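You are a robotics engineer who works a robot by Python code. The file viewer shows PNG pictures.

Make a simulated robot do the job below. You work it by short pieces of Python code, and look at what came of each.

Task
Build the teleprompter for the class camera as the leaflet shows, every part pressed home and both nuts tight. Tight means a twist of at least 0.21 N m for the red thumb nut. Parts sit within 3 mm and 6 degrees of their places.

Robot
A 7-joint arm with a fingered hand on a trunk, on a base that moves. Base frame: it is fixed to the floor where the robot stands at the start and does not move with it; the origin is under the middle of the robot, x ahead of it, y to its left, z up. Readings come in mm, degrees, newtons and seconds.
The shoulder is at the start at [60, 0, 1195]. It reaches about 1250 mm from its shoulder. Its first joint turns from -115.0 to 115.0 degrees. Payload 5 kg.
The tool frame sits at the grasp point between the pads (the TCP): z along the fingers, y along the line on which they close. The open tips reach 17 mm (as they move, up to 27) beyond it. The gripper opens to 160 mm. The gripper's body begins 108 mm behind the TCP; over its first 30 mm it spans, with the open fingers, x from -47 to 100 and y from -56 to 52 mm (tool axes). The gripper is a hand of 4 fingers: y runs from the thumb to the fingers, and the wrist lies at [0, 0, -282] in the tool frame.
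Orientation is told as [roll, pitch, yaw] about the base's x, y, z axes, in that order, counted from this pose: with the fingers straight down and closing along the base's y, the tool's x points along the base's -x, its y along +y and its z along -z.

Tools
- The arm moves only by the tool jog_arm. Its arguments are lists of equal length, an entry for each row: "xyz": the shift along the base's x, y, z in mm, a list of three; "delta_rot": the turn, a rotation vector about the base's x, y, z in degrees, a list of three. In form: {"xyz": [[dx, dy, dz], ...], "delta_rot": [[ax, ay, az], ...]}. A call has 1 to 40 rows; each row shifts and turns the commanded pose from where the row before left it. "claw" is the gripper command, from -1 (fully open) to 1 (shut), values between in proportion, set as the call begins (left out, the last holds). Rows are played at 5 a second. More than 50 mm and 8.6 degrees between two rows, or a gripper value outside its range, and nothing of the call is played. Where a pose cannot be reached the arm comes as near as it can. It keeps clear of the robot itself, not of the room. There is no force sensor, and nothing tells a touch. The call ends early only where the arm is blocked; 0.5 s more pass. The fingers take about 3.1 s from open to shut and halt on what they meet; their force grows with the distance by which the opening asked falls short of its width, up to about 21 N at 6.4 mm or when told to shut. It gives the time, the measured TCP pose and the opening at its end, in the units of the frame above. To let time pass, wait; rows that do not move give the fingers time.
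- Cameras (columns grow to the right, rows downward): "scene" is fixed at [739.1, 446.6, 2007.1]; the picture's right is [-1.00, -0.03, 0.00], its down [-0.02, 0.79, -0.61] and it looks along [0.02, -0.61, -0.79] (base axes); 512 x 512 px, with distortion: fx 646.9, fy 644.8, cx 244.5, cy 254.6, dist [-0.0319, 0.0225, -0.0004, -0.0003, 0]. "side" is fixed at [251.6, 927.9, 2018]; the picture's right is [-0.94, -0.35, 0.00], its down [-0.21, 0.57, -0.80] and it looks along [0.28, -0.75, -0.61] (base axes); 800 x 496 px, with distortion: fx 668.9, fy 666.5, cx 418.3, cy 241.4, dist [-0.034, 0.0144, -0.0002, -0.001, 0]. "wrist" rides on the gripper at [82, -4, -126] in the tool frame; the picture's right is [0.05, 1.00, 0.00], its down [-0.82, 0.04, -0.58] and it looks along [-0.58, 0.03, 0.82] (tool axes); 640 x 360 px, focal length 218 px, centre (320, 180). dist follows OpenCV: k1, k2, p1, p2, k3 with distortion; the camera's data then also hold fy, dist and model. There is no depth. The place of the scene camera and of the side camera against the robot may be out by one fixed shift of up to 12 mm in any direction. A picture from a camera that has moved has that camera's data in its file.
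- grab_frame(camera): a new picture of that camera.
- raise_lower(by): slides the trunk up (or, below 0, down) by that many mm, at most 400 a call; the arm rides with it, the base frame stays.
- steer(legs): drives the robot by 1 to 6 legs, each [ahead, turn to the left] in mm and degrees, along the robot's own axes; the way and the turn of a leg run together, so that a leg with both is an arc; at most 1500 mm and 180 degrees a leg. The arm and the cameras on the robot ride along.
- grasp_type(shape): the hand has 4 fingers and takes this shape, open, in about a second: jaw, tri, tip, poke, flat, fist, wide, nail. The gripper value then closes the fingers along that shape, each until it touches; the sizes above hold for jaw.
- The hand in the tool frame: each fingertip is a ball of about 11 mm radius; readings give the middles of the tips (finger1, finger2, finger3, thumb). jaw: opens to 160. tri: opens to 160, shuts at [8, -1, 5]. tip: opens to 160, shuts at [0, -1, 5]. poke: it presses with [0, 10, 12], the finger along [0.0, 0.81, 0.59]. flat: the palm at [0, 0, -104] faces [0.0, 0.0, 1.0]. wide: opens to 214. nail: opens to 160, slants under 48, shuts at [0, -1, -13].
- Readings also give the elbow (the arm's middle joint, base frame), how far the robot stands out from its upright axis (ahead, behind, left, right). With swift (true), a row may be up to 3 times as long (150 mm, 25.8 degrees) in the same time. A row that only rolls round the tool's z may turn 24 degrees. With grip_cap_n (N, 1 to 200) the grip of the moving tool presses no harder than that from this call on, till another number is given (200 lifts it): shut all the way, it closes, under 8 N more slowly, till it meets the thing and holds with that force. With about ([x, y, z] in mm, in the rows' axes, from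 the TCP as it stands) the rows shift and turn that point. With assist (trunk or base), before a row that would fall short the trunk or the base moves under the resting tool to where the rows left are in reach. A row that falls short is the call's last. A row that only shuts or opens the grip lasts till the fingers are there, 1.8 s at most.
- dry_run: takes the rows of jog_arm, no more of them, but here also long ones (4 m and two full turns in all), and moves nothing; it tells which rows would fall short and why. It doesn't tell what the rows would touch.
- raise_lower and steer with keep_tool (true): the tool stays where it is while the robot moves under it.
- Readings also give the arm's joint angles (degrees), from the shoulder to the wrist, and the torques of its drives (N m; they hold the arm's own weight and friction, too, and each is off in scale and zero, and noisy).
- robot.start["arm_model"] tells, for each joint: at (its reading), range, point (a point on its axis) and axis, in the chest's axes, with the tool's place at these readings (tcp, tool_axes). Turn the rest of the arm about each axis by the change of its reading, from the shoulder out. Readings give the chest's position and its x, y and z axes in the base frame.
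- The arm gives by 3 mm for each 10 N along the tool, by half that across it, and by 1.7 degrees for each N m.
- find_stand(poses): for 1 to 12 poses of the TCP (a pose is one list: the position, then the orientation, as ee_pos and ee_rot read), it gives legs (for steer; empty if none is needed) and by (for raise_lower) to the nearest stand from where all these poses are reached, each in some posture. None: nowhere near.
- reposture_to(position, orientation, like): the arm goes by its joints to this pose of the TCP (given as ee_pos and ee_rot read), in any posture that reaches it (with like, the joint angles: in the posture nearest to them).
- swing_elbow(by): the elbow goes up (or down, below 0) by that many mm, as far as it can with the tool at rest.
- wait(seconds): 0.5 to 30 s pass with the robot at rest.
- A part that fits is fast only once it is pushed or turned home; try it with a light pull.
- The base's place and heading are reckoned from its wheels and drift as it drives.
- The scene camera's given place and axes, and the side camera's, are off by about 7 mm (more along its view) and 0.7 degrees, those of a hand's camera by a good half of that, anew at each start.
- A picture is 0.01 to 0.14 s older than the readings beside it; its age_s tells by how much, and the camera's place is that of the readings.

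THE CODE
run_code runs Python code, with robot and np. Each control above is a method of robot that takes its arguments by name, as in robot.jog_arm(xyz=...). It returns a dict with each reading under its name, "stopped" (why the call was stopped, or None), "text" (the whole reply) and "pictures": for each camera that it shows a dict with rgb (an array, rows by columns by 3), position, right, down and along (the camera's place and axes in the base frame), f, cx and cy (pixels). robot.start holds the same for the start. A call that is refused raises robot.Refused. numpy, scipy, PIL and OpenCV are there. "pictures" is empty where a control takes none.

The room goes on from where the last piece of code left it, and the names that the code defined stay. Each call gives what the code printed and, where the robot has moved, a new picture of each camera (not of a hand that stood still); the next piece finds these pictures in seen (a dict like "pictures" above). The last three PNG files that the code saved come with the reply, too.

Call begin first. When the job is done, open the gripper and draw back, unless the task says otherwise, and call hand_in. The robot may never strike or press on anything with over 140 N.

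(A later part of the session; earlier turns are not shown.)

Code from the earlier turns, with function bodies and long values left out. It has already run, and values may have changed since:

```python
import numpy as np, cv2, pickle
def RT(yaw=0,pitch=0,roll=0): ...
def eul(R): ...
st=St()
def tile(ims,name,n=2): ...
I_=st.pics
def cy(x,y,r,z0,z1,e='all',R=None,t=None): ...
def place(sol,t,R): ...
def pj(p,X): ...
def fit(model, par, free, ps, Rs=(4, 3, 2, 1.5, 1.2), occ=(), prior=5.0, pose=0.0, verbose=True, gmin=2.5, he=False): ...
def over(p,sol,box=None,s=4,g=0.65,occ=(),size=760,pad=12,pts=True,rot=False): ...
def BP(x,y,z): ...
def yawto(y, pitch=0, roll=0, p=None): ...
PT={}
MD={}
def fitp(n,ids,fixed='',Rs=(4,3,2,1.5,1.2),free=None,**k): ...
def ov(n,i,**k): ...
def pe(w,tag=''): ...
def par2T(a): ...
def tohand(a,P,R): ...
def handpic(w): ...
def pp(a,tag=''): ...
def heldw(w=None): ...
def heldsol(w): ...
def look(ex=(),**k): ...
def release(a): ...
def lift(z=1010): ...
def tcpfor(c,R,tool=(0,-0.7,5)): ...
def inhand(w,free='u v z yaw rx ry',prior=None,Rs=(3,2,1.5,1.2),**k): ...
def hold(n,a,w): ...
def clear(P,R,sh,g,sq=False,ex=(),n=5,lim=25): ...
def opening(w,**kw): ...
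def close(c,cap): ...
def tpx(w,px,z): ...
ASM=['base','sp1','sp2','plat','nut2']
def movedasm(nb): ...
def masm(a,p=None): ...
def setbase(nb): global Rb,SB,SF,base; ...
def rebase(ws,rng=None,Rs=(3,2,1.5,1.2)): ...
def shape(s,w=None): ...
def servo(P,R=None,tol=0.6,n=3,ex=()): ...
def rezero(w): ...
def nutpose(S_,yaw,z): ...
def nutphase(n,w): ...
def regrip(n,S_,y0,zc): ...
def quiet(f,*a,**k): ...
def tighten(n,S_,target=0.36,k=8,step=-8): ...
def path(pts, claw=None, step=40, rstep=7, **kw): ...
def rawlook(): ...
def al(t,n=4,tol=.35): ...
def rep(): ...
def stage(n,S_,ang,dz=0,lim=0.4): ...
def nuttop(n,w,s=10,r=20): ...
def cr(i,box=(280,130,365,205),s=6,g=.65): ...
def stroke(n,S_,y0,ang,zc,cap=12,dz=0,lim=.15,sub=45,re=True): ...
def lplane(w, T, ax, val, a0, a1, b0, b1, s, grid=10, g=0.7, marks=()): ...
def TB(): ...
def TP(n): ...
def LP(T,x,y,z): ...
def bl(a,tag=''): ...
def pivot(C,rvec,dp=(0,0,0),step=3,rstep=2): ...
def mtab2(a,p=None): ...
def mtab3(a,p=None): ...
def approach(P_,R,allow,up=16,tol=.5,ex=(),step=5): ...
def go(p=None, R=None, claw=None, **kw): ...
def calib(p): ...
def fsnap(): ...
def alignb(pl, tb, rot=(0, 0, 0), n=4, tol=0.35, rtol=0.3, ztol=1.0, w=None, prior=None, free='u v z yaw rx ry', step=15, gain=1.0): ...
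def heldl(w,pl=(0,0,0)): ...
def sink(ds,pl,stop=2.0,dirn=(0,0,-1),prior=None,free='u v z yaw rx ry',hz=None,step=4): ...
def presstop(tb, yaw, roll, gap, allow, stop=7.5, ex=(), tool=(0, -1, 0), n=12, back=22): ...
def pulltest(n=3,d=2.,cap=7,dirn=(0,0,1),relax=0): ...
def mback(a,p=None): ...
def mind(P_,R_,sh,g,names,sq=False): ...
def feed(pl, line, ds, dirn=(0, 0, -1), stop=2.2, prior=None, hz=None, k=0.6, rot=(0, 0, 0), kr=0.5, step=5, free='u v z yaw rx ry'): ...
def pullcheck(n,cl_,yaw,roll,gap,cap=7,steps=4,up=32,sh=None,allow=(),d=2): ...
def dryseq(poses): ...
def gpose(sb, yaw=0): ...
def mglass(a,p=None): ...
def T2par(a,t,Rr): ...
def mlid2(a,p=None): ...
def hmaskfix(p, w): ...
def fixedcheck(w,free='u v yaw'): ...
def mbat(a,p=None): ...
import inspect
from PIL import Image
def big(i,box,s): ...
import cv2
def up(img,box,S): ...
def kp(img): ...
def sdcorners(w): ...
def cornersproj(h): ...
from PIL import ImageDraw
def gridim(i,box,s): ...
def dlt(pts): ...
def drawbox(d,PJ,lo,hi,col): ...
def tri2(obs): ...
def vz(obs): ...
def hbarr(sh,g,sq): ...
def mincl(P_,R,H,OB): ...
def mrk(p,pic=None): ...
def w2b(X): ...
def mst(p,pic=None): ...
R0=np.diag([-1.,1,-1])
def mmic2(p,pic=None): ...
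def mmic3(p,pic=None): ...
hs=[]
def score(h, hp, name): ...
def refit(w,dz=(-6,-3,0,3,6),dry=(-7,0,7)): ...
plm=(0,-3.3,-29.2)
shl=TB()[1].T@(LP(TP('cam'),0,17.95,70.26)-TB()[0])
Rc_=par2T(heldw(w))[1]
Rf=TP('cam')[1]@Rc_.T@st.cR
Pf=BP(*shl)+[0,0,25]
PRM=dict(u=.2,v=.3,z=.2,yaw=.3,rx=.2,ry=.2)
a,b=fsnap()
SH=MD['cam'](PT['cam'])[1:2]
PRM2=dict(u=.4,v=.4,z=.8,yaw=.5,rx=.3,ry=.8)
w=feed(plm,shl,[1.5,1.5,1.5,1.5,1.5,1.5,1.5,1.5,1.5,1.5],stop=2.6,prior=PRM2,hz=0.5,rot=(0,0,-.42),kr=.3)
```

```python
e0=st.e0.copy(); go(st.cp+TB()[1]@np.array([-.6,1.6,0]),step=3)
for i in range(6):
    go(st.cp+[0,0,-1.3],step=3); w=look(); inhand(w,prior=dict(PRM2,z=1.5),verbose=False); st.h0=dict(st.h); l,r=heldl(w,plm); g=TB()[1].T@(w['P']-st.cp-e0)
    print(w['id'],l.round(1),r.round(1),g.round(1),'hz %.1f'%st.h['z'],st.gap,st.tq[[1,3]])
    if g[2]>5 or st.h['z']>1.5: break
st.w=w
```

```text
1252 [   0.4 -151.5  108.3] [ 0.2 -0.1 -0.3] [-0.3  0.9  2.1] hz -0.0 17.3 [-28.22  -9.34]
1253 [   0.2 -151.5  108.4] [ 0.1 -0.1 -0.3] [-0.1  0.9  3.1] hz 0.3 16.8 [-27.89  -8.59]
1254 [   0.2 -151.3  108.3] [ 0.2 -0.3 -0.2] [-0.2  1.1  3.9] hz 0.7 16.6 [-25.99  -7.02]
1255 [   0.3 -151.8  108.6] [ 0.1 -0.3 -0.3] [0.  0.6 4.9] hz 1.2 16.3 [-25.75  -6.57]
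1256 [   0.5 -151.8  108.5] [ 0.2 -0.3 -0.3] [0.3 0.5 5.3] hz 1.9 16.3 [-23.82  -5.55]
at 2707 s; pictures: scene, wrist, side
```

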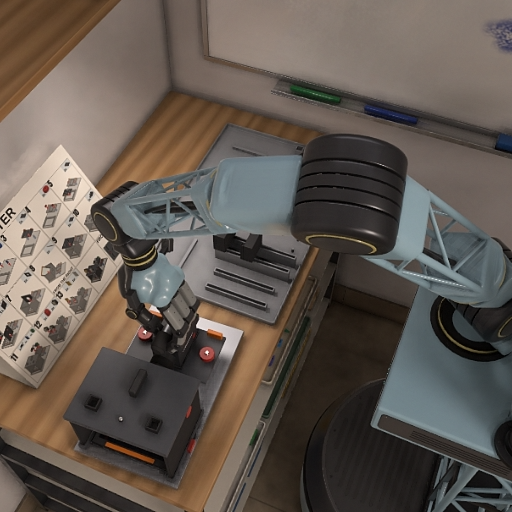

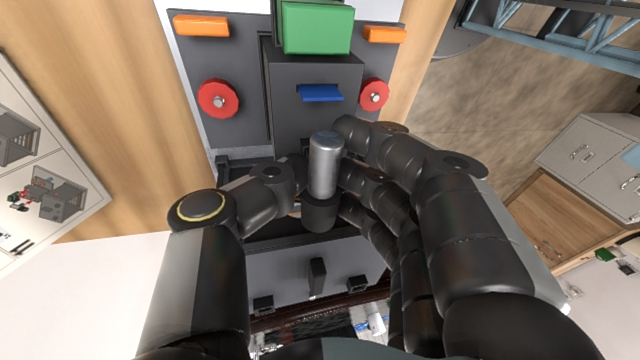

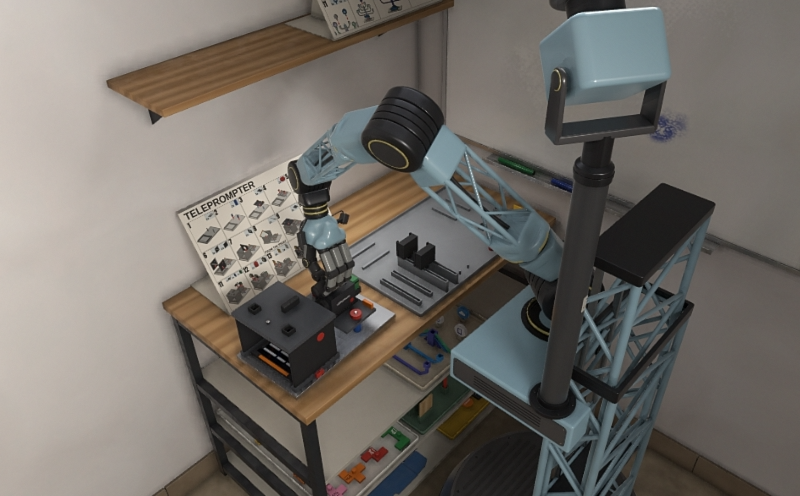

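```python
for dz in [2.5,2.5,1.3,1.3,1.3,1.3]:
    go(st.cp+[0,0,dz],step=3); w=look(); inhand(w,prior=dict(PRM2,z=1.5),verbose=False); st.h0=dict(st.h); l,r=heldl(w,plm); g=TB()[1].T@(w['P']-st.cp-e0)
    print(w['id'],l.round(1),r.round(1),g.round(1),'hz %.1f'%st.h['z'],st.gap,st.tq[[1,3]])
    if g[2]<-2.2 or l[2]>110.5: break
```

```text
1257 [   0.3 -151.8  108.6] [ 0.1 -0.4 -0.3] [0.1 0.5 3.2] hz 1.7 16.3 [-26.02  -5.81]
1258 [   0.3 -151.7  108.5] [ 0.2 -0.3 -0.3] [-0.1  0.5  1. ] hz 1.3 16.7 [-29.98  -8.48]
1259 [   0.3 -151.7  108.5] [ 0.2 -0.3 -0.3] [-0.2  0.4 -0.1] hz 1.1 16.1 [-30.4   -8.89]
1260 [   0.3 -151.8  108.5] [ 0.1 -0.3 -0.3] [-0.2  0.4 -1.3] hz 1.0 16.0 [-31.46 -10.09]
1261 [   0.3 -151.5  108.2] [ 0.2 -0.4 -0.3] [-0.4  0.6 -2.7] hz 0.9 16.3 [-33.56 -10.33]
at 2712 s; pictures: scene, wrist, side
```

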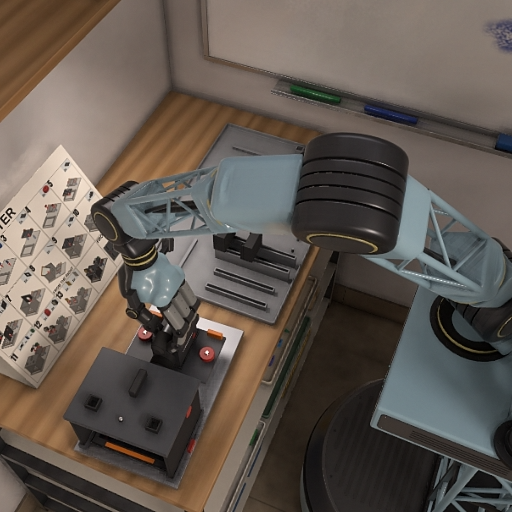

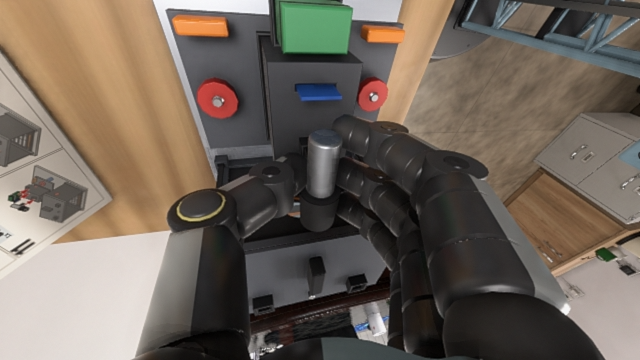

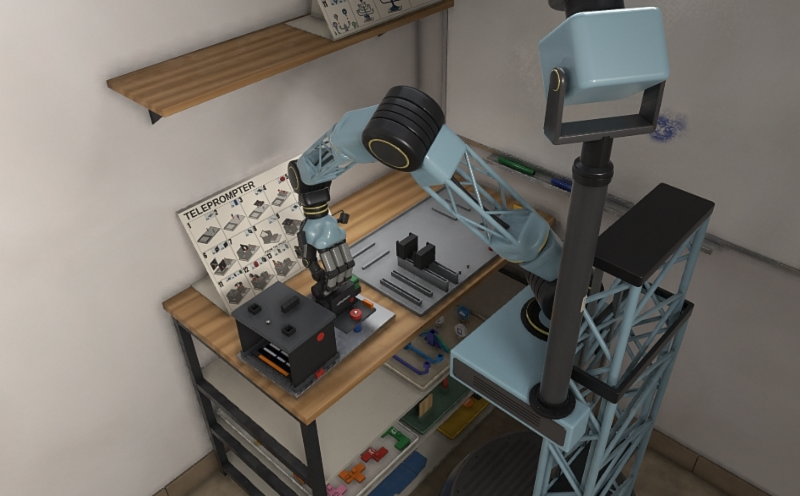

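```python
go(st.cp+[0,0,-2.6],step=3); w=look(); inhand(w,prior=PRM2,verbose=False); a=heldw(w); print(mind(w['P'],w['R'],'jaw',42,['cam','sd']))
opening(42,grip_cap_n=200); release(a); ASM.append('mic'); st.allow={'mic','cam'}
go(st.cp-st.cR[:,2]*30,step=8); st.allow=set(); go(st.cp+[0,-10,25],step=15); w=look(['mic']); ids=[w['id']]
yawto(-220,0,0,BP(20,-185,215)); w=look(['mic']); ids.append(w['id'])
yawto(-180,0,0,BP(10,-155,215)); w=look(['mic']); ids.append(w['id'])
fitp('mic',ids,free='u v z yaw rx',prior=dict(rx=3)); print(bl(PT['mic']))
tile([ov('mic',i,size=500,pad=15) for i in ids],'a.png',3)
```

```text
{'cam': (np.float64(4.3), 'thumb-tip'), 'sd': (np.float64(19.9), 'f1-tip')}
mic fit n=272 med|e|=0.27 in=0.63: u 898.53(0.12), v 159.79(0.15), z 932.93(0.28), yaw 3.27(0.24), rx 0.61(0.42)
 local [   0.36 -149.72  138.39] rot [ 0.59 -0.35 -0.22]
(array([   0.36, -149.72,  138.39]), array([ 0.59, -0.35, -0.22]))
at 2721 s; pictures: scene, wrist, side, a.png
```

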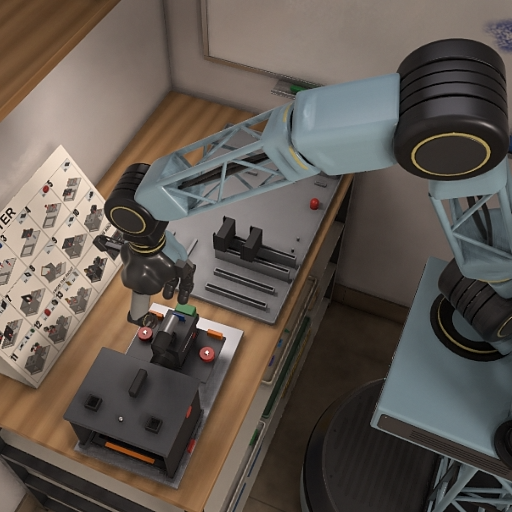

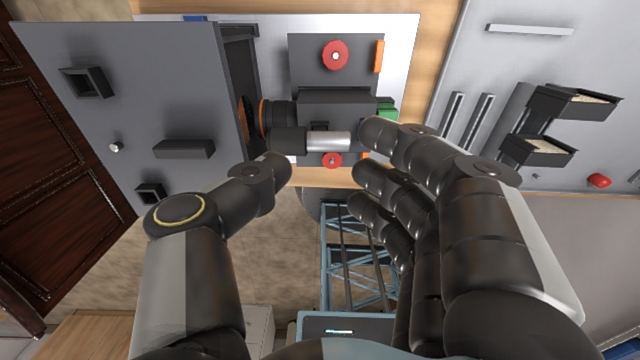

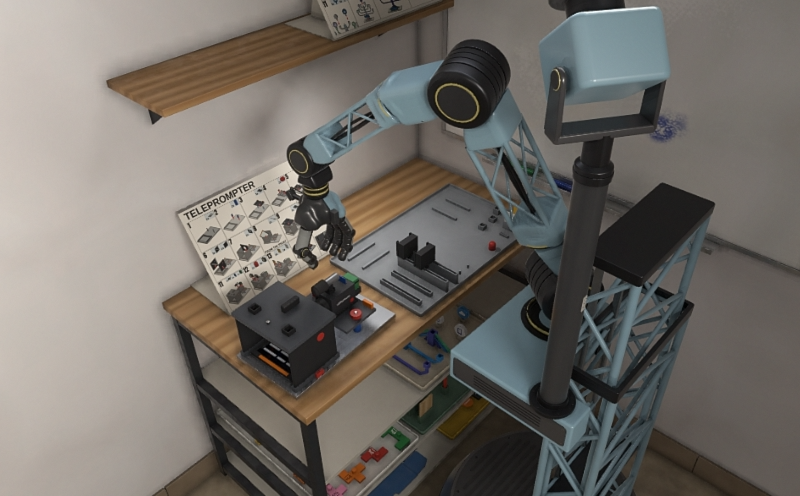

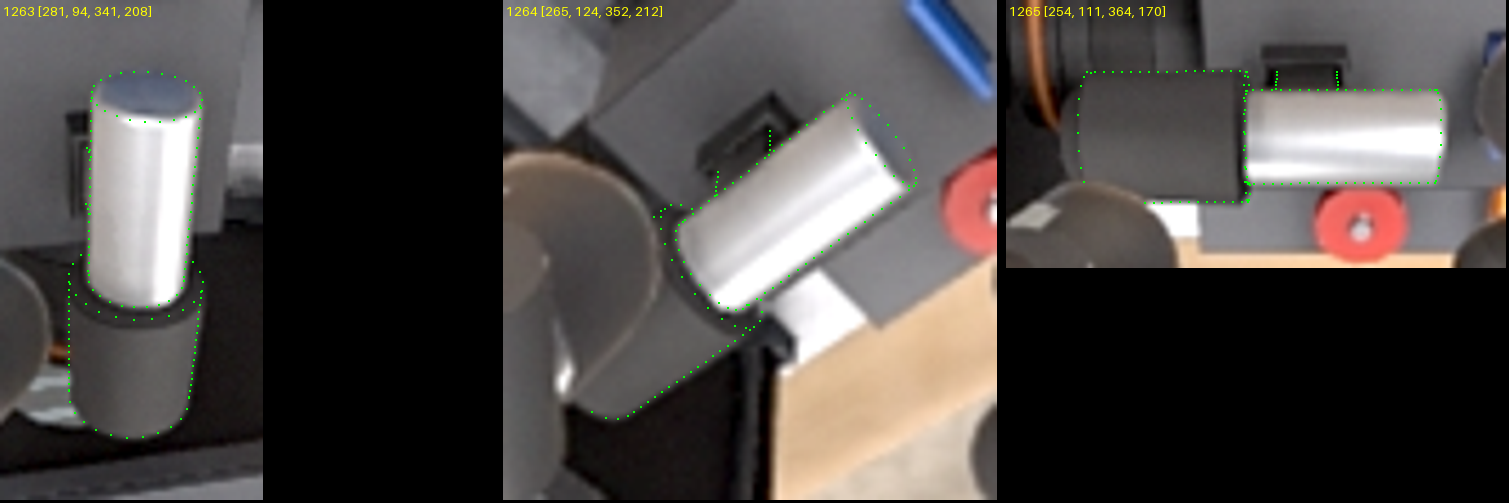

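```python
go(BP(0,-100,290)); shape('tip',50); idp=[]
yawto(-135,0,0,BP(25,60,215)); w=look(); idp.append(w['id'])
yawto(-87,0,0,BP(0,50,205)); w=look(); idp.append(w['id'])
yawto(-40,0,0,BP(-10,55,205)); w=look(); idp.append(w['id'])
yawto(3,0,0,BP(-10,45,205)); w=look(); idp.append(w['id'])
go(BP(-45,45,200)); w=look(); idp.append(w['id'])
fitp('lid',idp,free='u v z yaw py pr ph sx sy sw sl sh'); print(bl(PT['lid']))
tile([over(I_[i],MD['lid'](PT['lid'])[1:2],size=350,pad=8,g='auto') for i in idp],'a.png',5)
```

```text
lid fit n=1011 med|e|=0.23 in=0.69: u 889.14(0.04), v 309.20(0.06), z 938.67(0.08), yaw 3.40(0.03), py 45.05(0.15), pr 3.64(0.10), ph 6.70(0.29), sx 58.06(0.07), sy 34.66(0.09), sw 11.28(0.07), sl 11.25(0.06), sh 12.35(0.19)
 local [  0.08  -0.01 144.14] rot [ 0.    0.   -0.08]
(array([  0.08,  -0.01, 144.14]), array([ 0.  ,  0.  , -0.08]))
at 2737 s; pictures: scene, wrist, side, a.png
```

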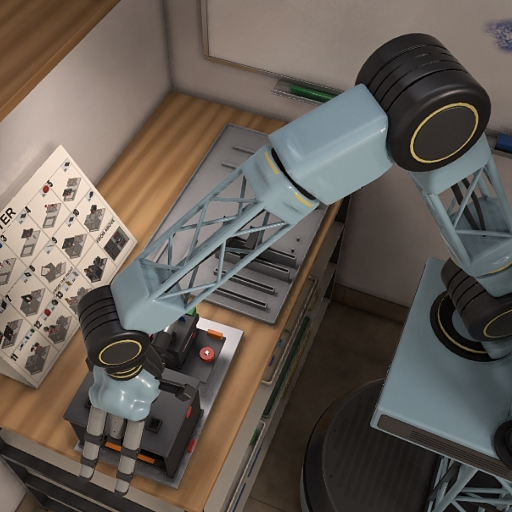

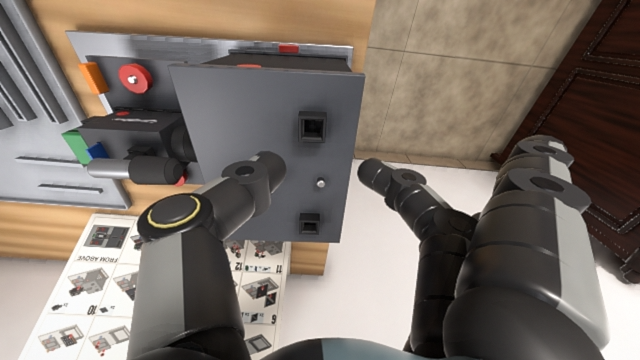

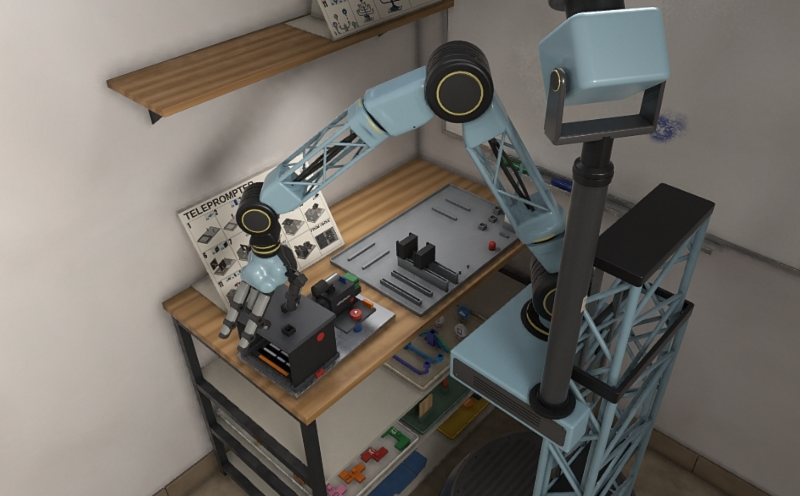

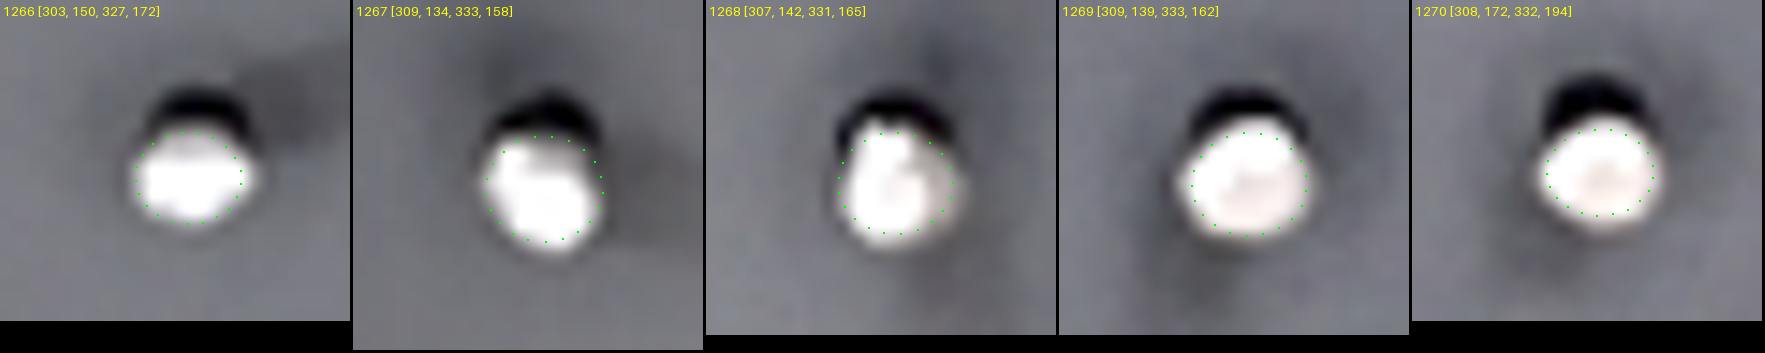

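```python
PT['lid'].update(py=45.0,pr=3.9,ph=7.5)
lift(1040); go([850,-300,1000]); go([800,-380,880]); w=look(['tally']); idt=[w['id']]
go([745,-380,860]); w=look(['tally']); idt.append(w['id'])
yawto(-90,0,0,[785,-330,870]); w=look(['tally']); idt.append(w['id'])
go([785,-375,865]); w=look(['tally']); idt.append(w['id'])
print(PT['tally']); print([{k:(np.round(v,1).tolist() if isinstance(v,np.ndarray) else v) for k,v in s.items() if k not in 'R'} for s in MD['tally'](PT['tally'])])
tile([ov('tally',i,size=420,pad=12) for i in idt+[1217,1072]],'a.png',3)
```

```text
{'u': 784.2142993221813, 'v': -380.78754725527733, 'z': 784.691968734572, 'r': 10.461428126767368, 'h': 14}
[{'k': 'c', 'c': [0.0, 0.0], 'r': 10.461428126767368, 'z0': 0, 'z1': 14, 'e': 'vb', 't': [784.2, -380.8, 784.7]}]
at 2750 s; pictures: scene, wrist, side, a.png
```

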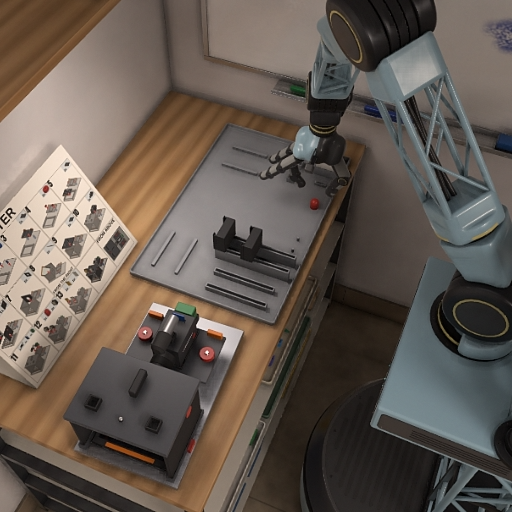

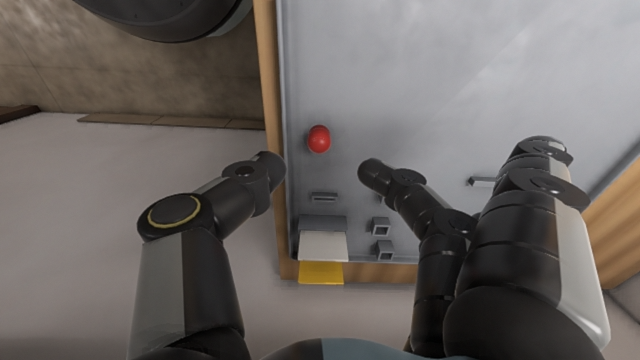

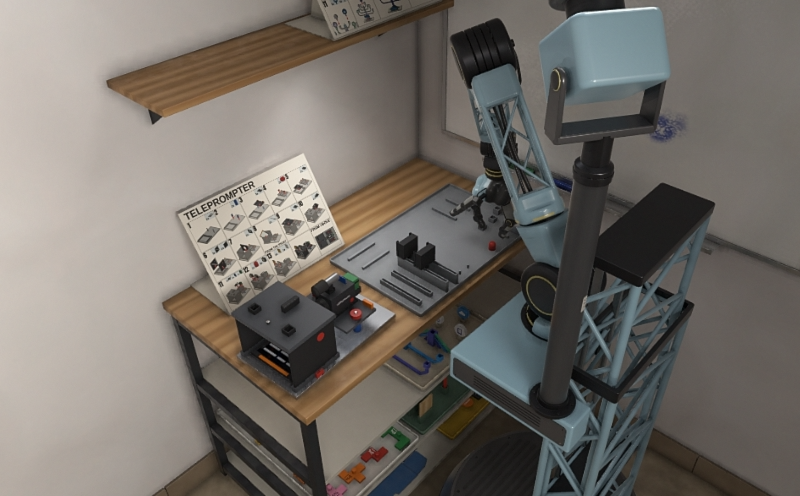

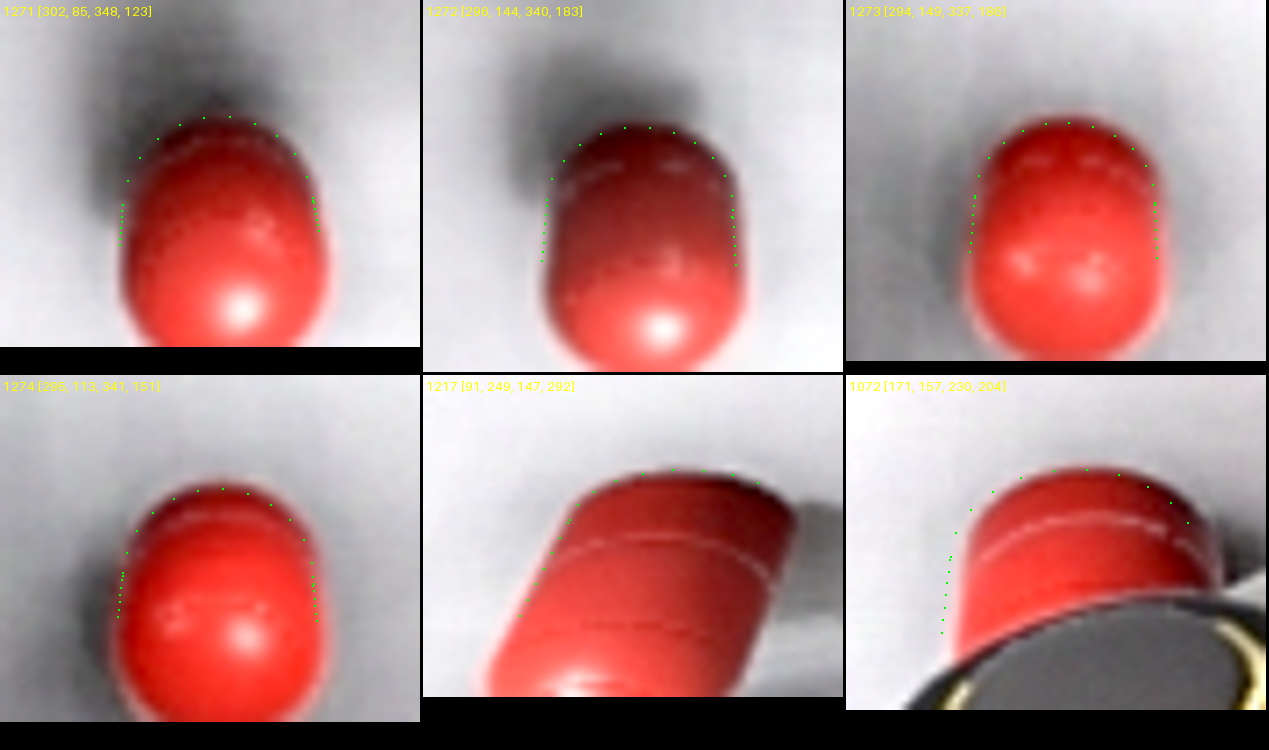

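```python
from scipy.spatial import ConvexHull
from scipy.optimize import least_squares
def pjx(p,X):
    q=pj(p,X); return q[0] if isinstance(q,tuple) else q
def redcontour(p,c,rad=40):
    x0,y0=max(0,int(c[0]-rad)),max(0,int(c[1]-rad)); im=p['rgb'][y0:int(c[1]+rad),x0:int(c[0]+rad)].astype(np.float32)
    im=cv2.resize(im,None,fx=6,fy=6,interpolation=cv2.INTER_CUBIC); red=(im[...,0]-im[...,1:].mean(-1))/(im.sum(-1)+40)
    m=(red>.11).astype(np.uint8); cs,_=cv2.findContours(m,cv2.RETR_EXTERNAL,cv2.CHAIN_APPROX_NONE); k=max(cs,key=cv2.contourArea)[::4,0]
    return (k+.5)/6-.5+[x0,y0]
def talpts(p):
    th=np.linspace(0,2*np.pi,48,endpoint=False); prof=[(p['r'],0),(p['r'],p['h'])]+[(p['r']*np.cos(a),p['h']+p['d']*np.sin(a)) for a in np.linspace(.2,1.45,7)]
    X=np.array([[r*np.cos(t),r*np.sin(t),z] for r,z in prof for t in th]); t,R=par2T(p); return X@R.T+t
def hulld(q,k):
    E=ConvexHull(q).equations; return (k@E[:,:2].T+E[:,2]).max(1)
tp_=dict(u=784.2,v=-380.8,z=785.8,yaw=0,rx=0,ry=0,r=10.5,h=19,d=8)
obs=[(I_[i],redcontour(I_[i],pjx(I_[i],np.array([[784.2,-380.8,800.]]))[0])) for i in idt+[1217,1211,1063,1059,1164]]
ks=['u','v','z','r','h','d']
def res_(x):
    p=dict(tp_,**dict(zip(ks,x))); X=talpts(p); return np.concatenate([hulld(pjx(pc,X),k) for pc,k in obs])
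sol=least_squares(res_,[tp_[k] for k in ks],loss='soft_l1',f_scale=.3); tp_.update(zip(ks,sol.x)); print({k:round(float(v),2) for k,v in tp_.items()},np.abs(sol.fun).mean())
def drawhull(pc,p,s=8,pad=6):
    q=pjx(pc,talpts(p)); h=q[ConvexHull(q).vertices]; b=[int(h[:,0].min()-pad),int(h[:,1].min()-pad),int(h[:,0].max()+pad),int(h[:,1].max()+pad)]
    im=Image.fromarray(pc['rgb']).crop(b).resize(((b[2]-b[0])*s,(b[3]-b[1])*s),Image.BICUBIC); ImageDraw.Draw(im).line([tuple((x+.5-b[:2])*s) for x in np.r_[h,h[:1]]],fill='lime'); return im
tile([drawhull(pc,tp_,6) for pc,k in obs],'a.png',5)
```

```text
{'u': 784.39, 'v': -380.36, 'z': 785.3, 'yaw': 0.0, 'rx': 0.0, 'ry': 0.0, 'r': 10.58, 'h': 16.45, 'd': 10.15} 0.5867836197351969
at 2750 s; pictures: a.png
```

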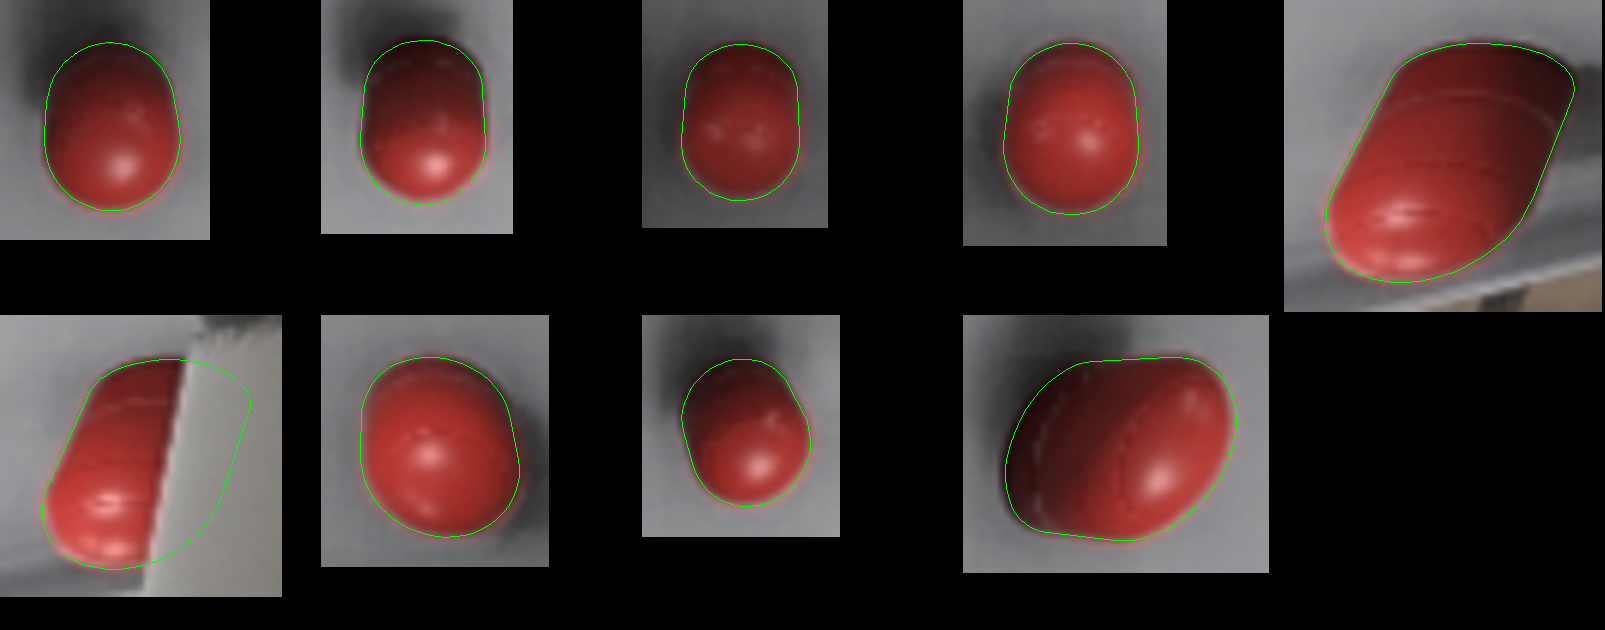

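```python
tp_['z']=785.6; tp_['h']=16.3
PT['tally']=dict(tp_)
def mtal2(p,pic=None):
    t,R=par2T(p); return place([cy(0,0,p['r'],0,p['h']+2,e='vb'),cy(0,0,p['r']*.7,p['h']+2,p['h']+p['d'],e='')],t,R)
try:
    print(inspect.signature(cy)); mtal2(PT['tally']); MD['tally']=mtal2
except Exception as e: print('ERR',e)
opening(30,grip_cap_n=200)
R=RT(-30,0,4); Pt=tcpfor(np.array([tp_['u'],tp_['v'],785.8+14.3]),R,(0,-1,5)); print(Pt); clear(Pt,R,'tip',30); clear(Pt,R,'tip',18,sq=True)
yawto(-30,0,4,Pt+[0,0,45]); w=approach(Pt,R,{'tally','tray'},up=22,ex=['tally'])
tile([drawhull(w,tp_,10,20)],'a.png',1)
```

```text
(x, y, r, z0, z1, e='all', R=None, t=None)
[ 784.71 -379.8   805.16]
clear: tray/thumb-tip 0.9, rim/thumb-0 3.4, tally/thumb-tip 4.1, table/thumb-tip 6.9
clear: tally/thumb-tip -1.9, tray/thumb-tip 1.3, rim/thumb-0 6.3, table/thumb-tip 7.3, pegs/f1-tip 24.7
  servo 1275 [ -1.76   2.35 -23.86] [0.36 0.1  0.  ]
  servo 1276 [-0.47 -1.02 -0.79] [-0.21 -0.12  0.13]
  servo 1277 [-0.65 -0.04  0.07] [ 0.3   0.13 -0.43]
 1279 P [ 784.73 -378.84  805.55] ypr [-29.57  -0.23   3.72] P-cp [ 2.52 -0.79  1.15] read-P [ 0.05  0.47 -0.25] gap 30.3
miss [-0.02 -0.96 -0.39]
at 2759 s; pictures: scene, wrist, side, a.png
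```

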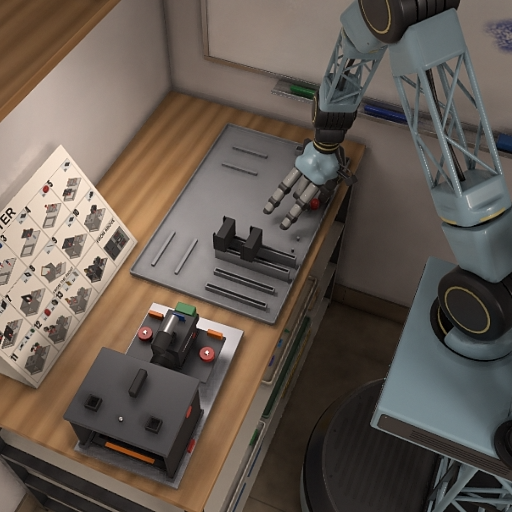

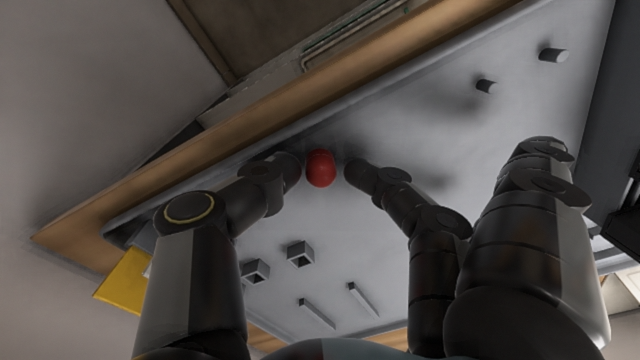

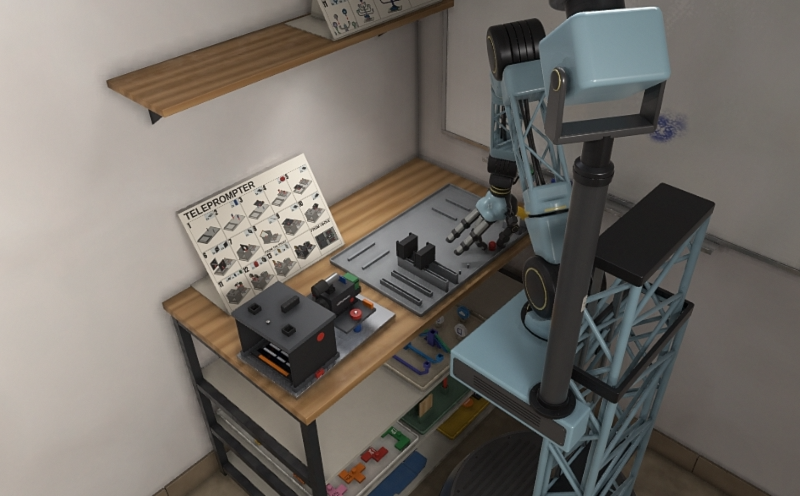

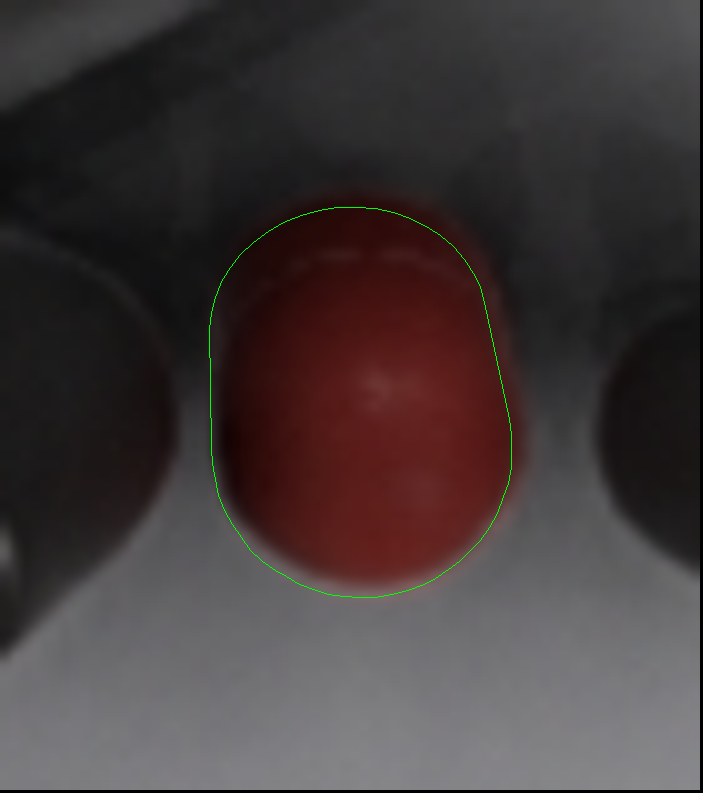

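```python
def talfit(pc,p0,free,prior,usemask=True):
    c=pjx(pc,talpts(p0)).mean(0); k=redcontour(pc,c)
    # drop outline points that lie on the fingertips
    keep=np.ones(len(k),bool)
    if usemask:
        Rw,Pw=(R0,np.zeros(3)) if pc.get('hand') else (pc['R'],pc['P'])
        for j,rr in [(1,11.8),(3,13.2)]:
            X=Pw+Rw@pc['tips'][j]; qq=pjx(pc,X[None])[0]; z=(X-pc['position'])@pc['along']; keep&=np.linalg.norm(k-qq,axis=1)>rr*pc['f']/z+1
    k=k[keep]; ks=free.split(); x0=np.array([p0[n] for n in ks],float); sg=np.array([prior.get(n,3) for n in ks])
    f=lambda x:np.r_[hulld(pjx(pc,talpts(dict(p0,**dict(zip(ks,x))))),k)/.25/3,(x-x0)/sg]
    s=least_squares(f,x0,loss='soft_l1'); p=dict(p0,**dict(zip(ks,s.x))); print('  tal n=%d med %.2f'%(len(k),np.median(np.abs(s.fun[:len(k)]))*.75),{n:round(float(p[n]),2) for n in ks}); return p
def talhand(w,free='u v z rx ry',prior=None):
    hp=dict(handpic(w),hand=1,tips=w['tips']); pr=dict(u=1,v=1,z=.5,rx=2,ry=2); pr.update(prior or {}); st.h=talfit(hp,st.h,free,pr); return hp
p=talfit(w,tp_,'u v',{}); h=tohand(p,w['P'],w['R']); print({k:round(float(h[k]),2) for k in ['u','v','z','rx','ry']})
d=np.array([p['u'],p['v'],0])-tcpfor(np.zeros(3),w['R'],(0,0,0))*0-(w['P']+w['R']@np.array([0,-1,5]))*[1,1,0]; print(d)
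go(st.cp+d,step=3); w=look(['tally']); p=talfit(w,tp_,'u v',{}); h=tohand(p,w['P'],w['R']); print({k:round(float(h[k]),2) for k in ['u','v','z','rx','ry']})
```

```text
tal n=158 med 0.14 {'u': 783.74, 'v': -379.11}
{'u': -0.81, 'v': -2.02, 'z': -19.86, 'rx': -3.72, 'ry': 0.23}
[-0.67  0.33  0.  ]
  tal n=157 med 0.14 {'u': 783.63, 'v': -379.02}
{'u': -0.81, 'v': -2.06, 'z': -19.76, 'rx': -3.73, 'ry': 0.23}
at 2760 s; pictures: scene, wrist, side
```

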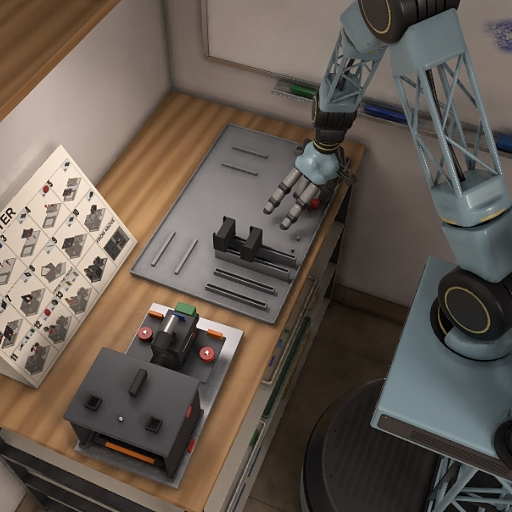

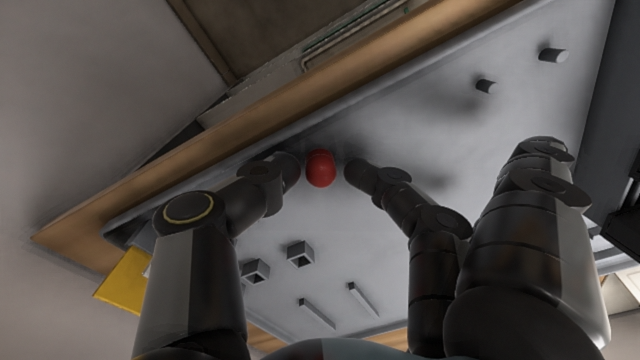

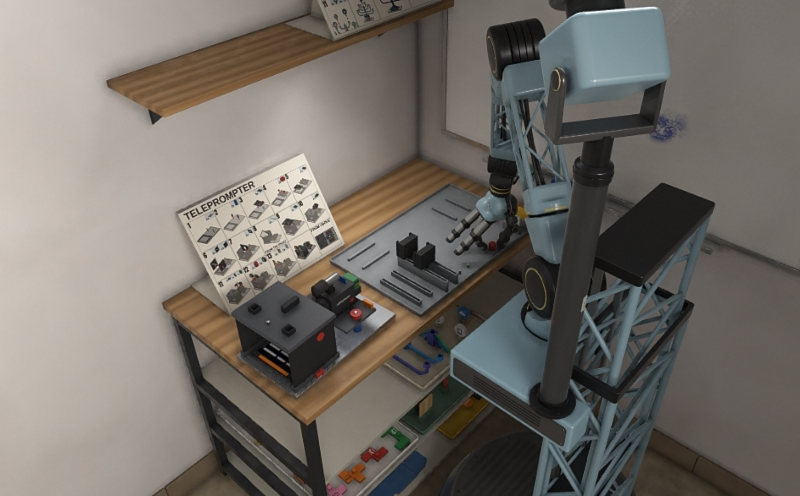

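```python
go(st.cp+d*.8,step=3); w=look(['tally']); p=talfit(w,tp_,'u v',{}); h=tohand(p,w['P'],w['R']); print({k:round(float(h[k]),2) for k in ['u','v','z','rx','ry']})
close(0,6); close(0,14); w=look(['tally']); pe(w); p=talfit(w,p,'u v',{}); hold('tally',p,w); print(st.tips[[1,3]])
ims=[]
for dz in [5,15,30]:
    go(st.cp+[0,0,dz],step=6); w=look(); hp=talhand(w); ims.append(drawhull(hp,st.h,10,10))
st.allow=set(); tile(ims,'a.png',3)
```

```text
tal n=156 med 0.11 {'u': 783.81, 'v': -379.54}
{'u': -0.5, 'v': -1.33, 'z': -19.89, 'rx': -3.72, 'ry': 0.26}
 1282 P [ 783.48 -380.42  805.28] ypr [-29.66  -0.25   3.81] P-cp [ 2.48 -2.96  0.88] read-P [0.03 0.68 0.82] gap 18.3
  tal n=93 med 0.21 {'u': 783.61, 'v': -380.44}
in hand u 0.04 v -1.26 z -19.64 yaw 29.65 rx -3.81 ry 0.25
[[ -0.4  18.7   5.9]
 [  0.7 -21.5   3.4]]
  tal n=94 med 0.11 {'u': -0.39, 'v': -1.25, 'z': -19.56, 'rx': -3.29, 'ry': 2.12}
  tal n=92 med 0.14 {'u': 0.16, 'v': -1.66, 'z': -19.7, 'rx': -4.51, 'ry': 0.3}
  tal n=92 med 0.14 {'u': 0.72, 'v': -1.6, 'z': -19.87, 'rx': -4.58, 'ry': -1.34}
at 2769 s; pictures: scene, wrist, side, a.png
```

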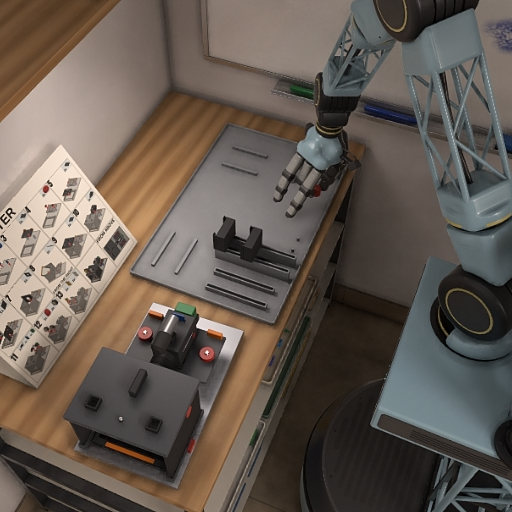

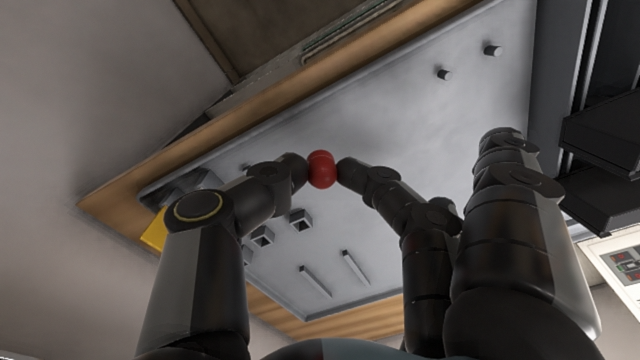

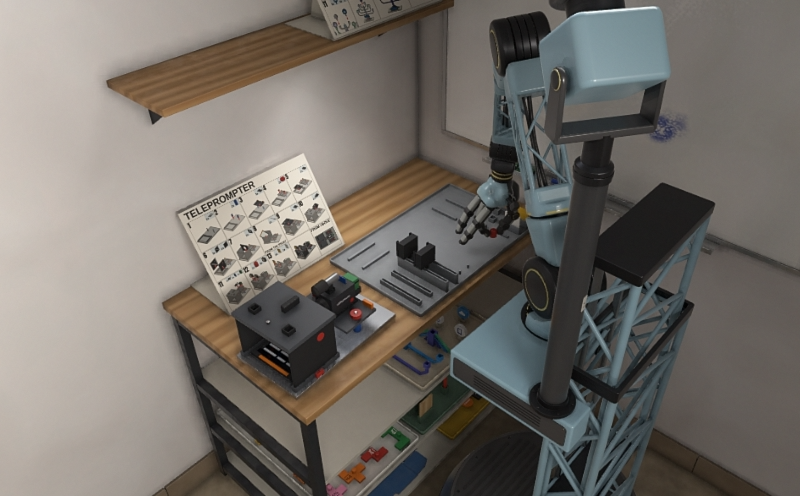

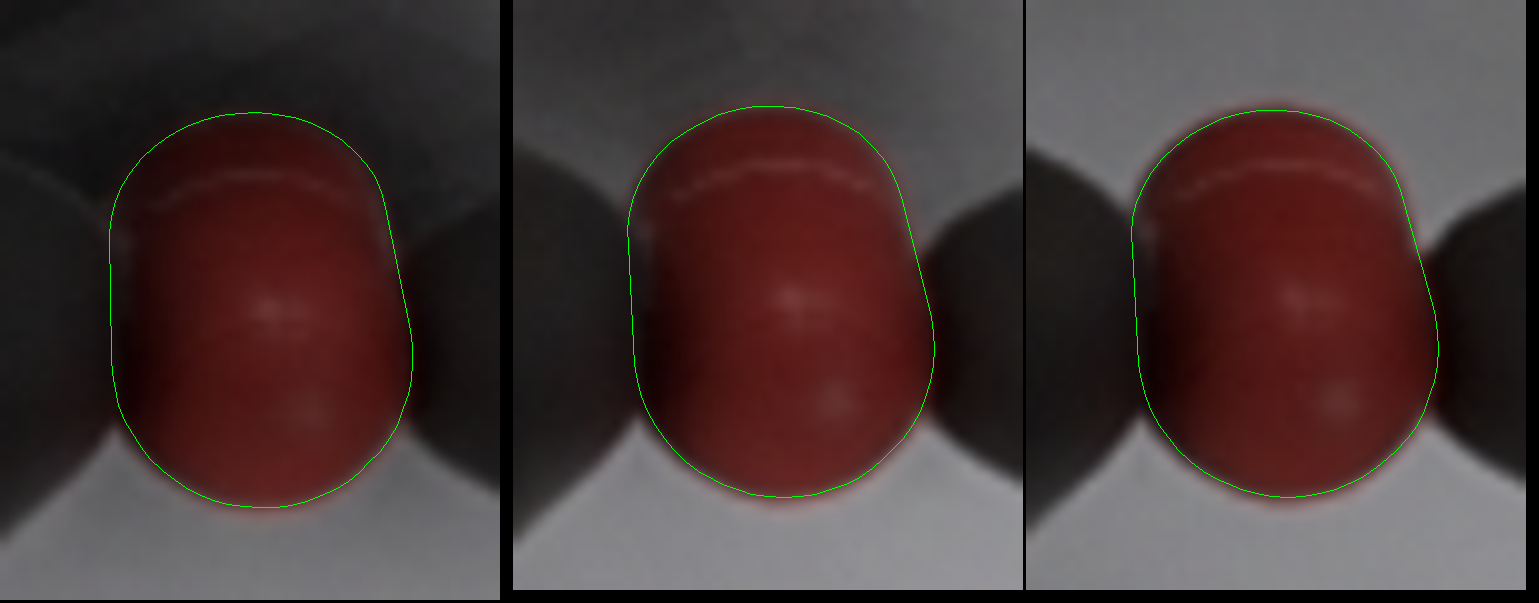

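```python
st.h.update(u=.1,v=-1.6,z=-19.7,rx=-4.5,ry=.2); st.h0=dict(st.h); wt0=w
pinl=w2b(LP(TP('lid'),0,45,7.5)); print(pinl)
path([([900,-300,900],None,14),([990,-250,990],None,14)]); w=look(); hp=talhand(w); st.h=dict(st.h0)
path([([990,100,1010],None,15)]); path([(BP(pinl[0],pinl[1],215),None,14)]); w=look(); hp=talhand(w)
tile([cr(wt0,(295,140,350,198),9),cr(w,(295,140,350,198),9),drawhull(hp,st.h,10,10)],'a.png',3)
```

```text
[  0.15  44.99 151.64]
  tal n=268 med 4.73 {'u': -37.04, 'v': -3.38, 'z': 57.19, 'rx': -3.09, 'ry': -25.31}
  tal n=98 med 0.12 {'u': -1.6, 'v': -1.83, 'z': -19.09, 'rx': -4.85, 'ry': 7.71}
at 2785 s; pictures: scene, wrist, side, a.png
```

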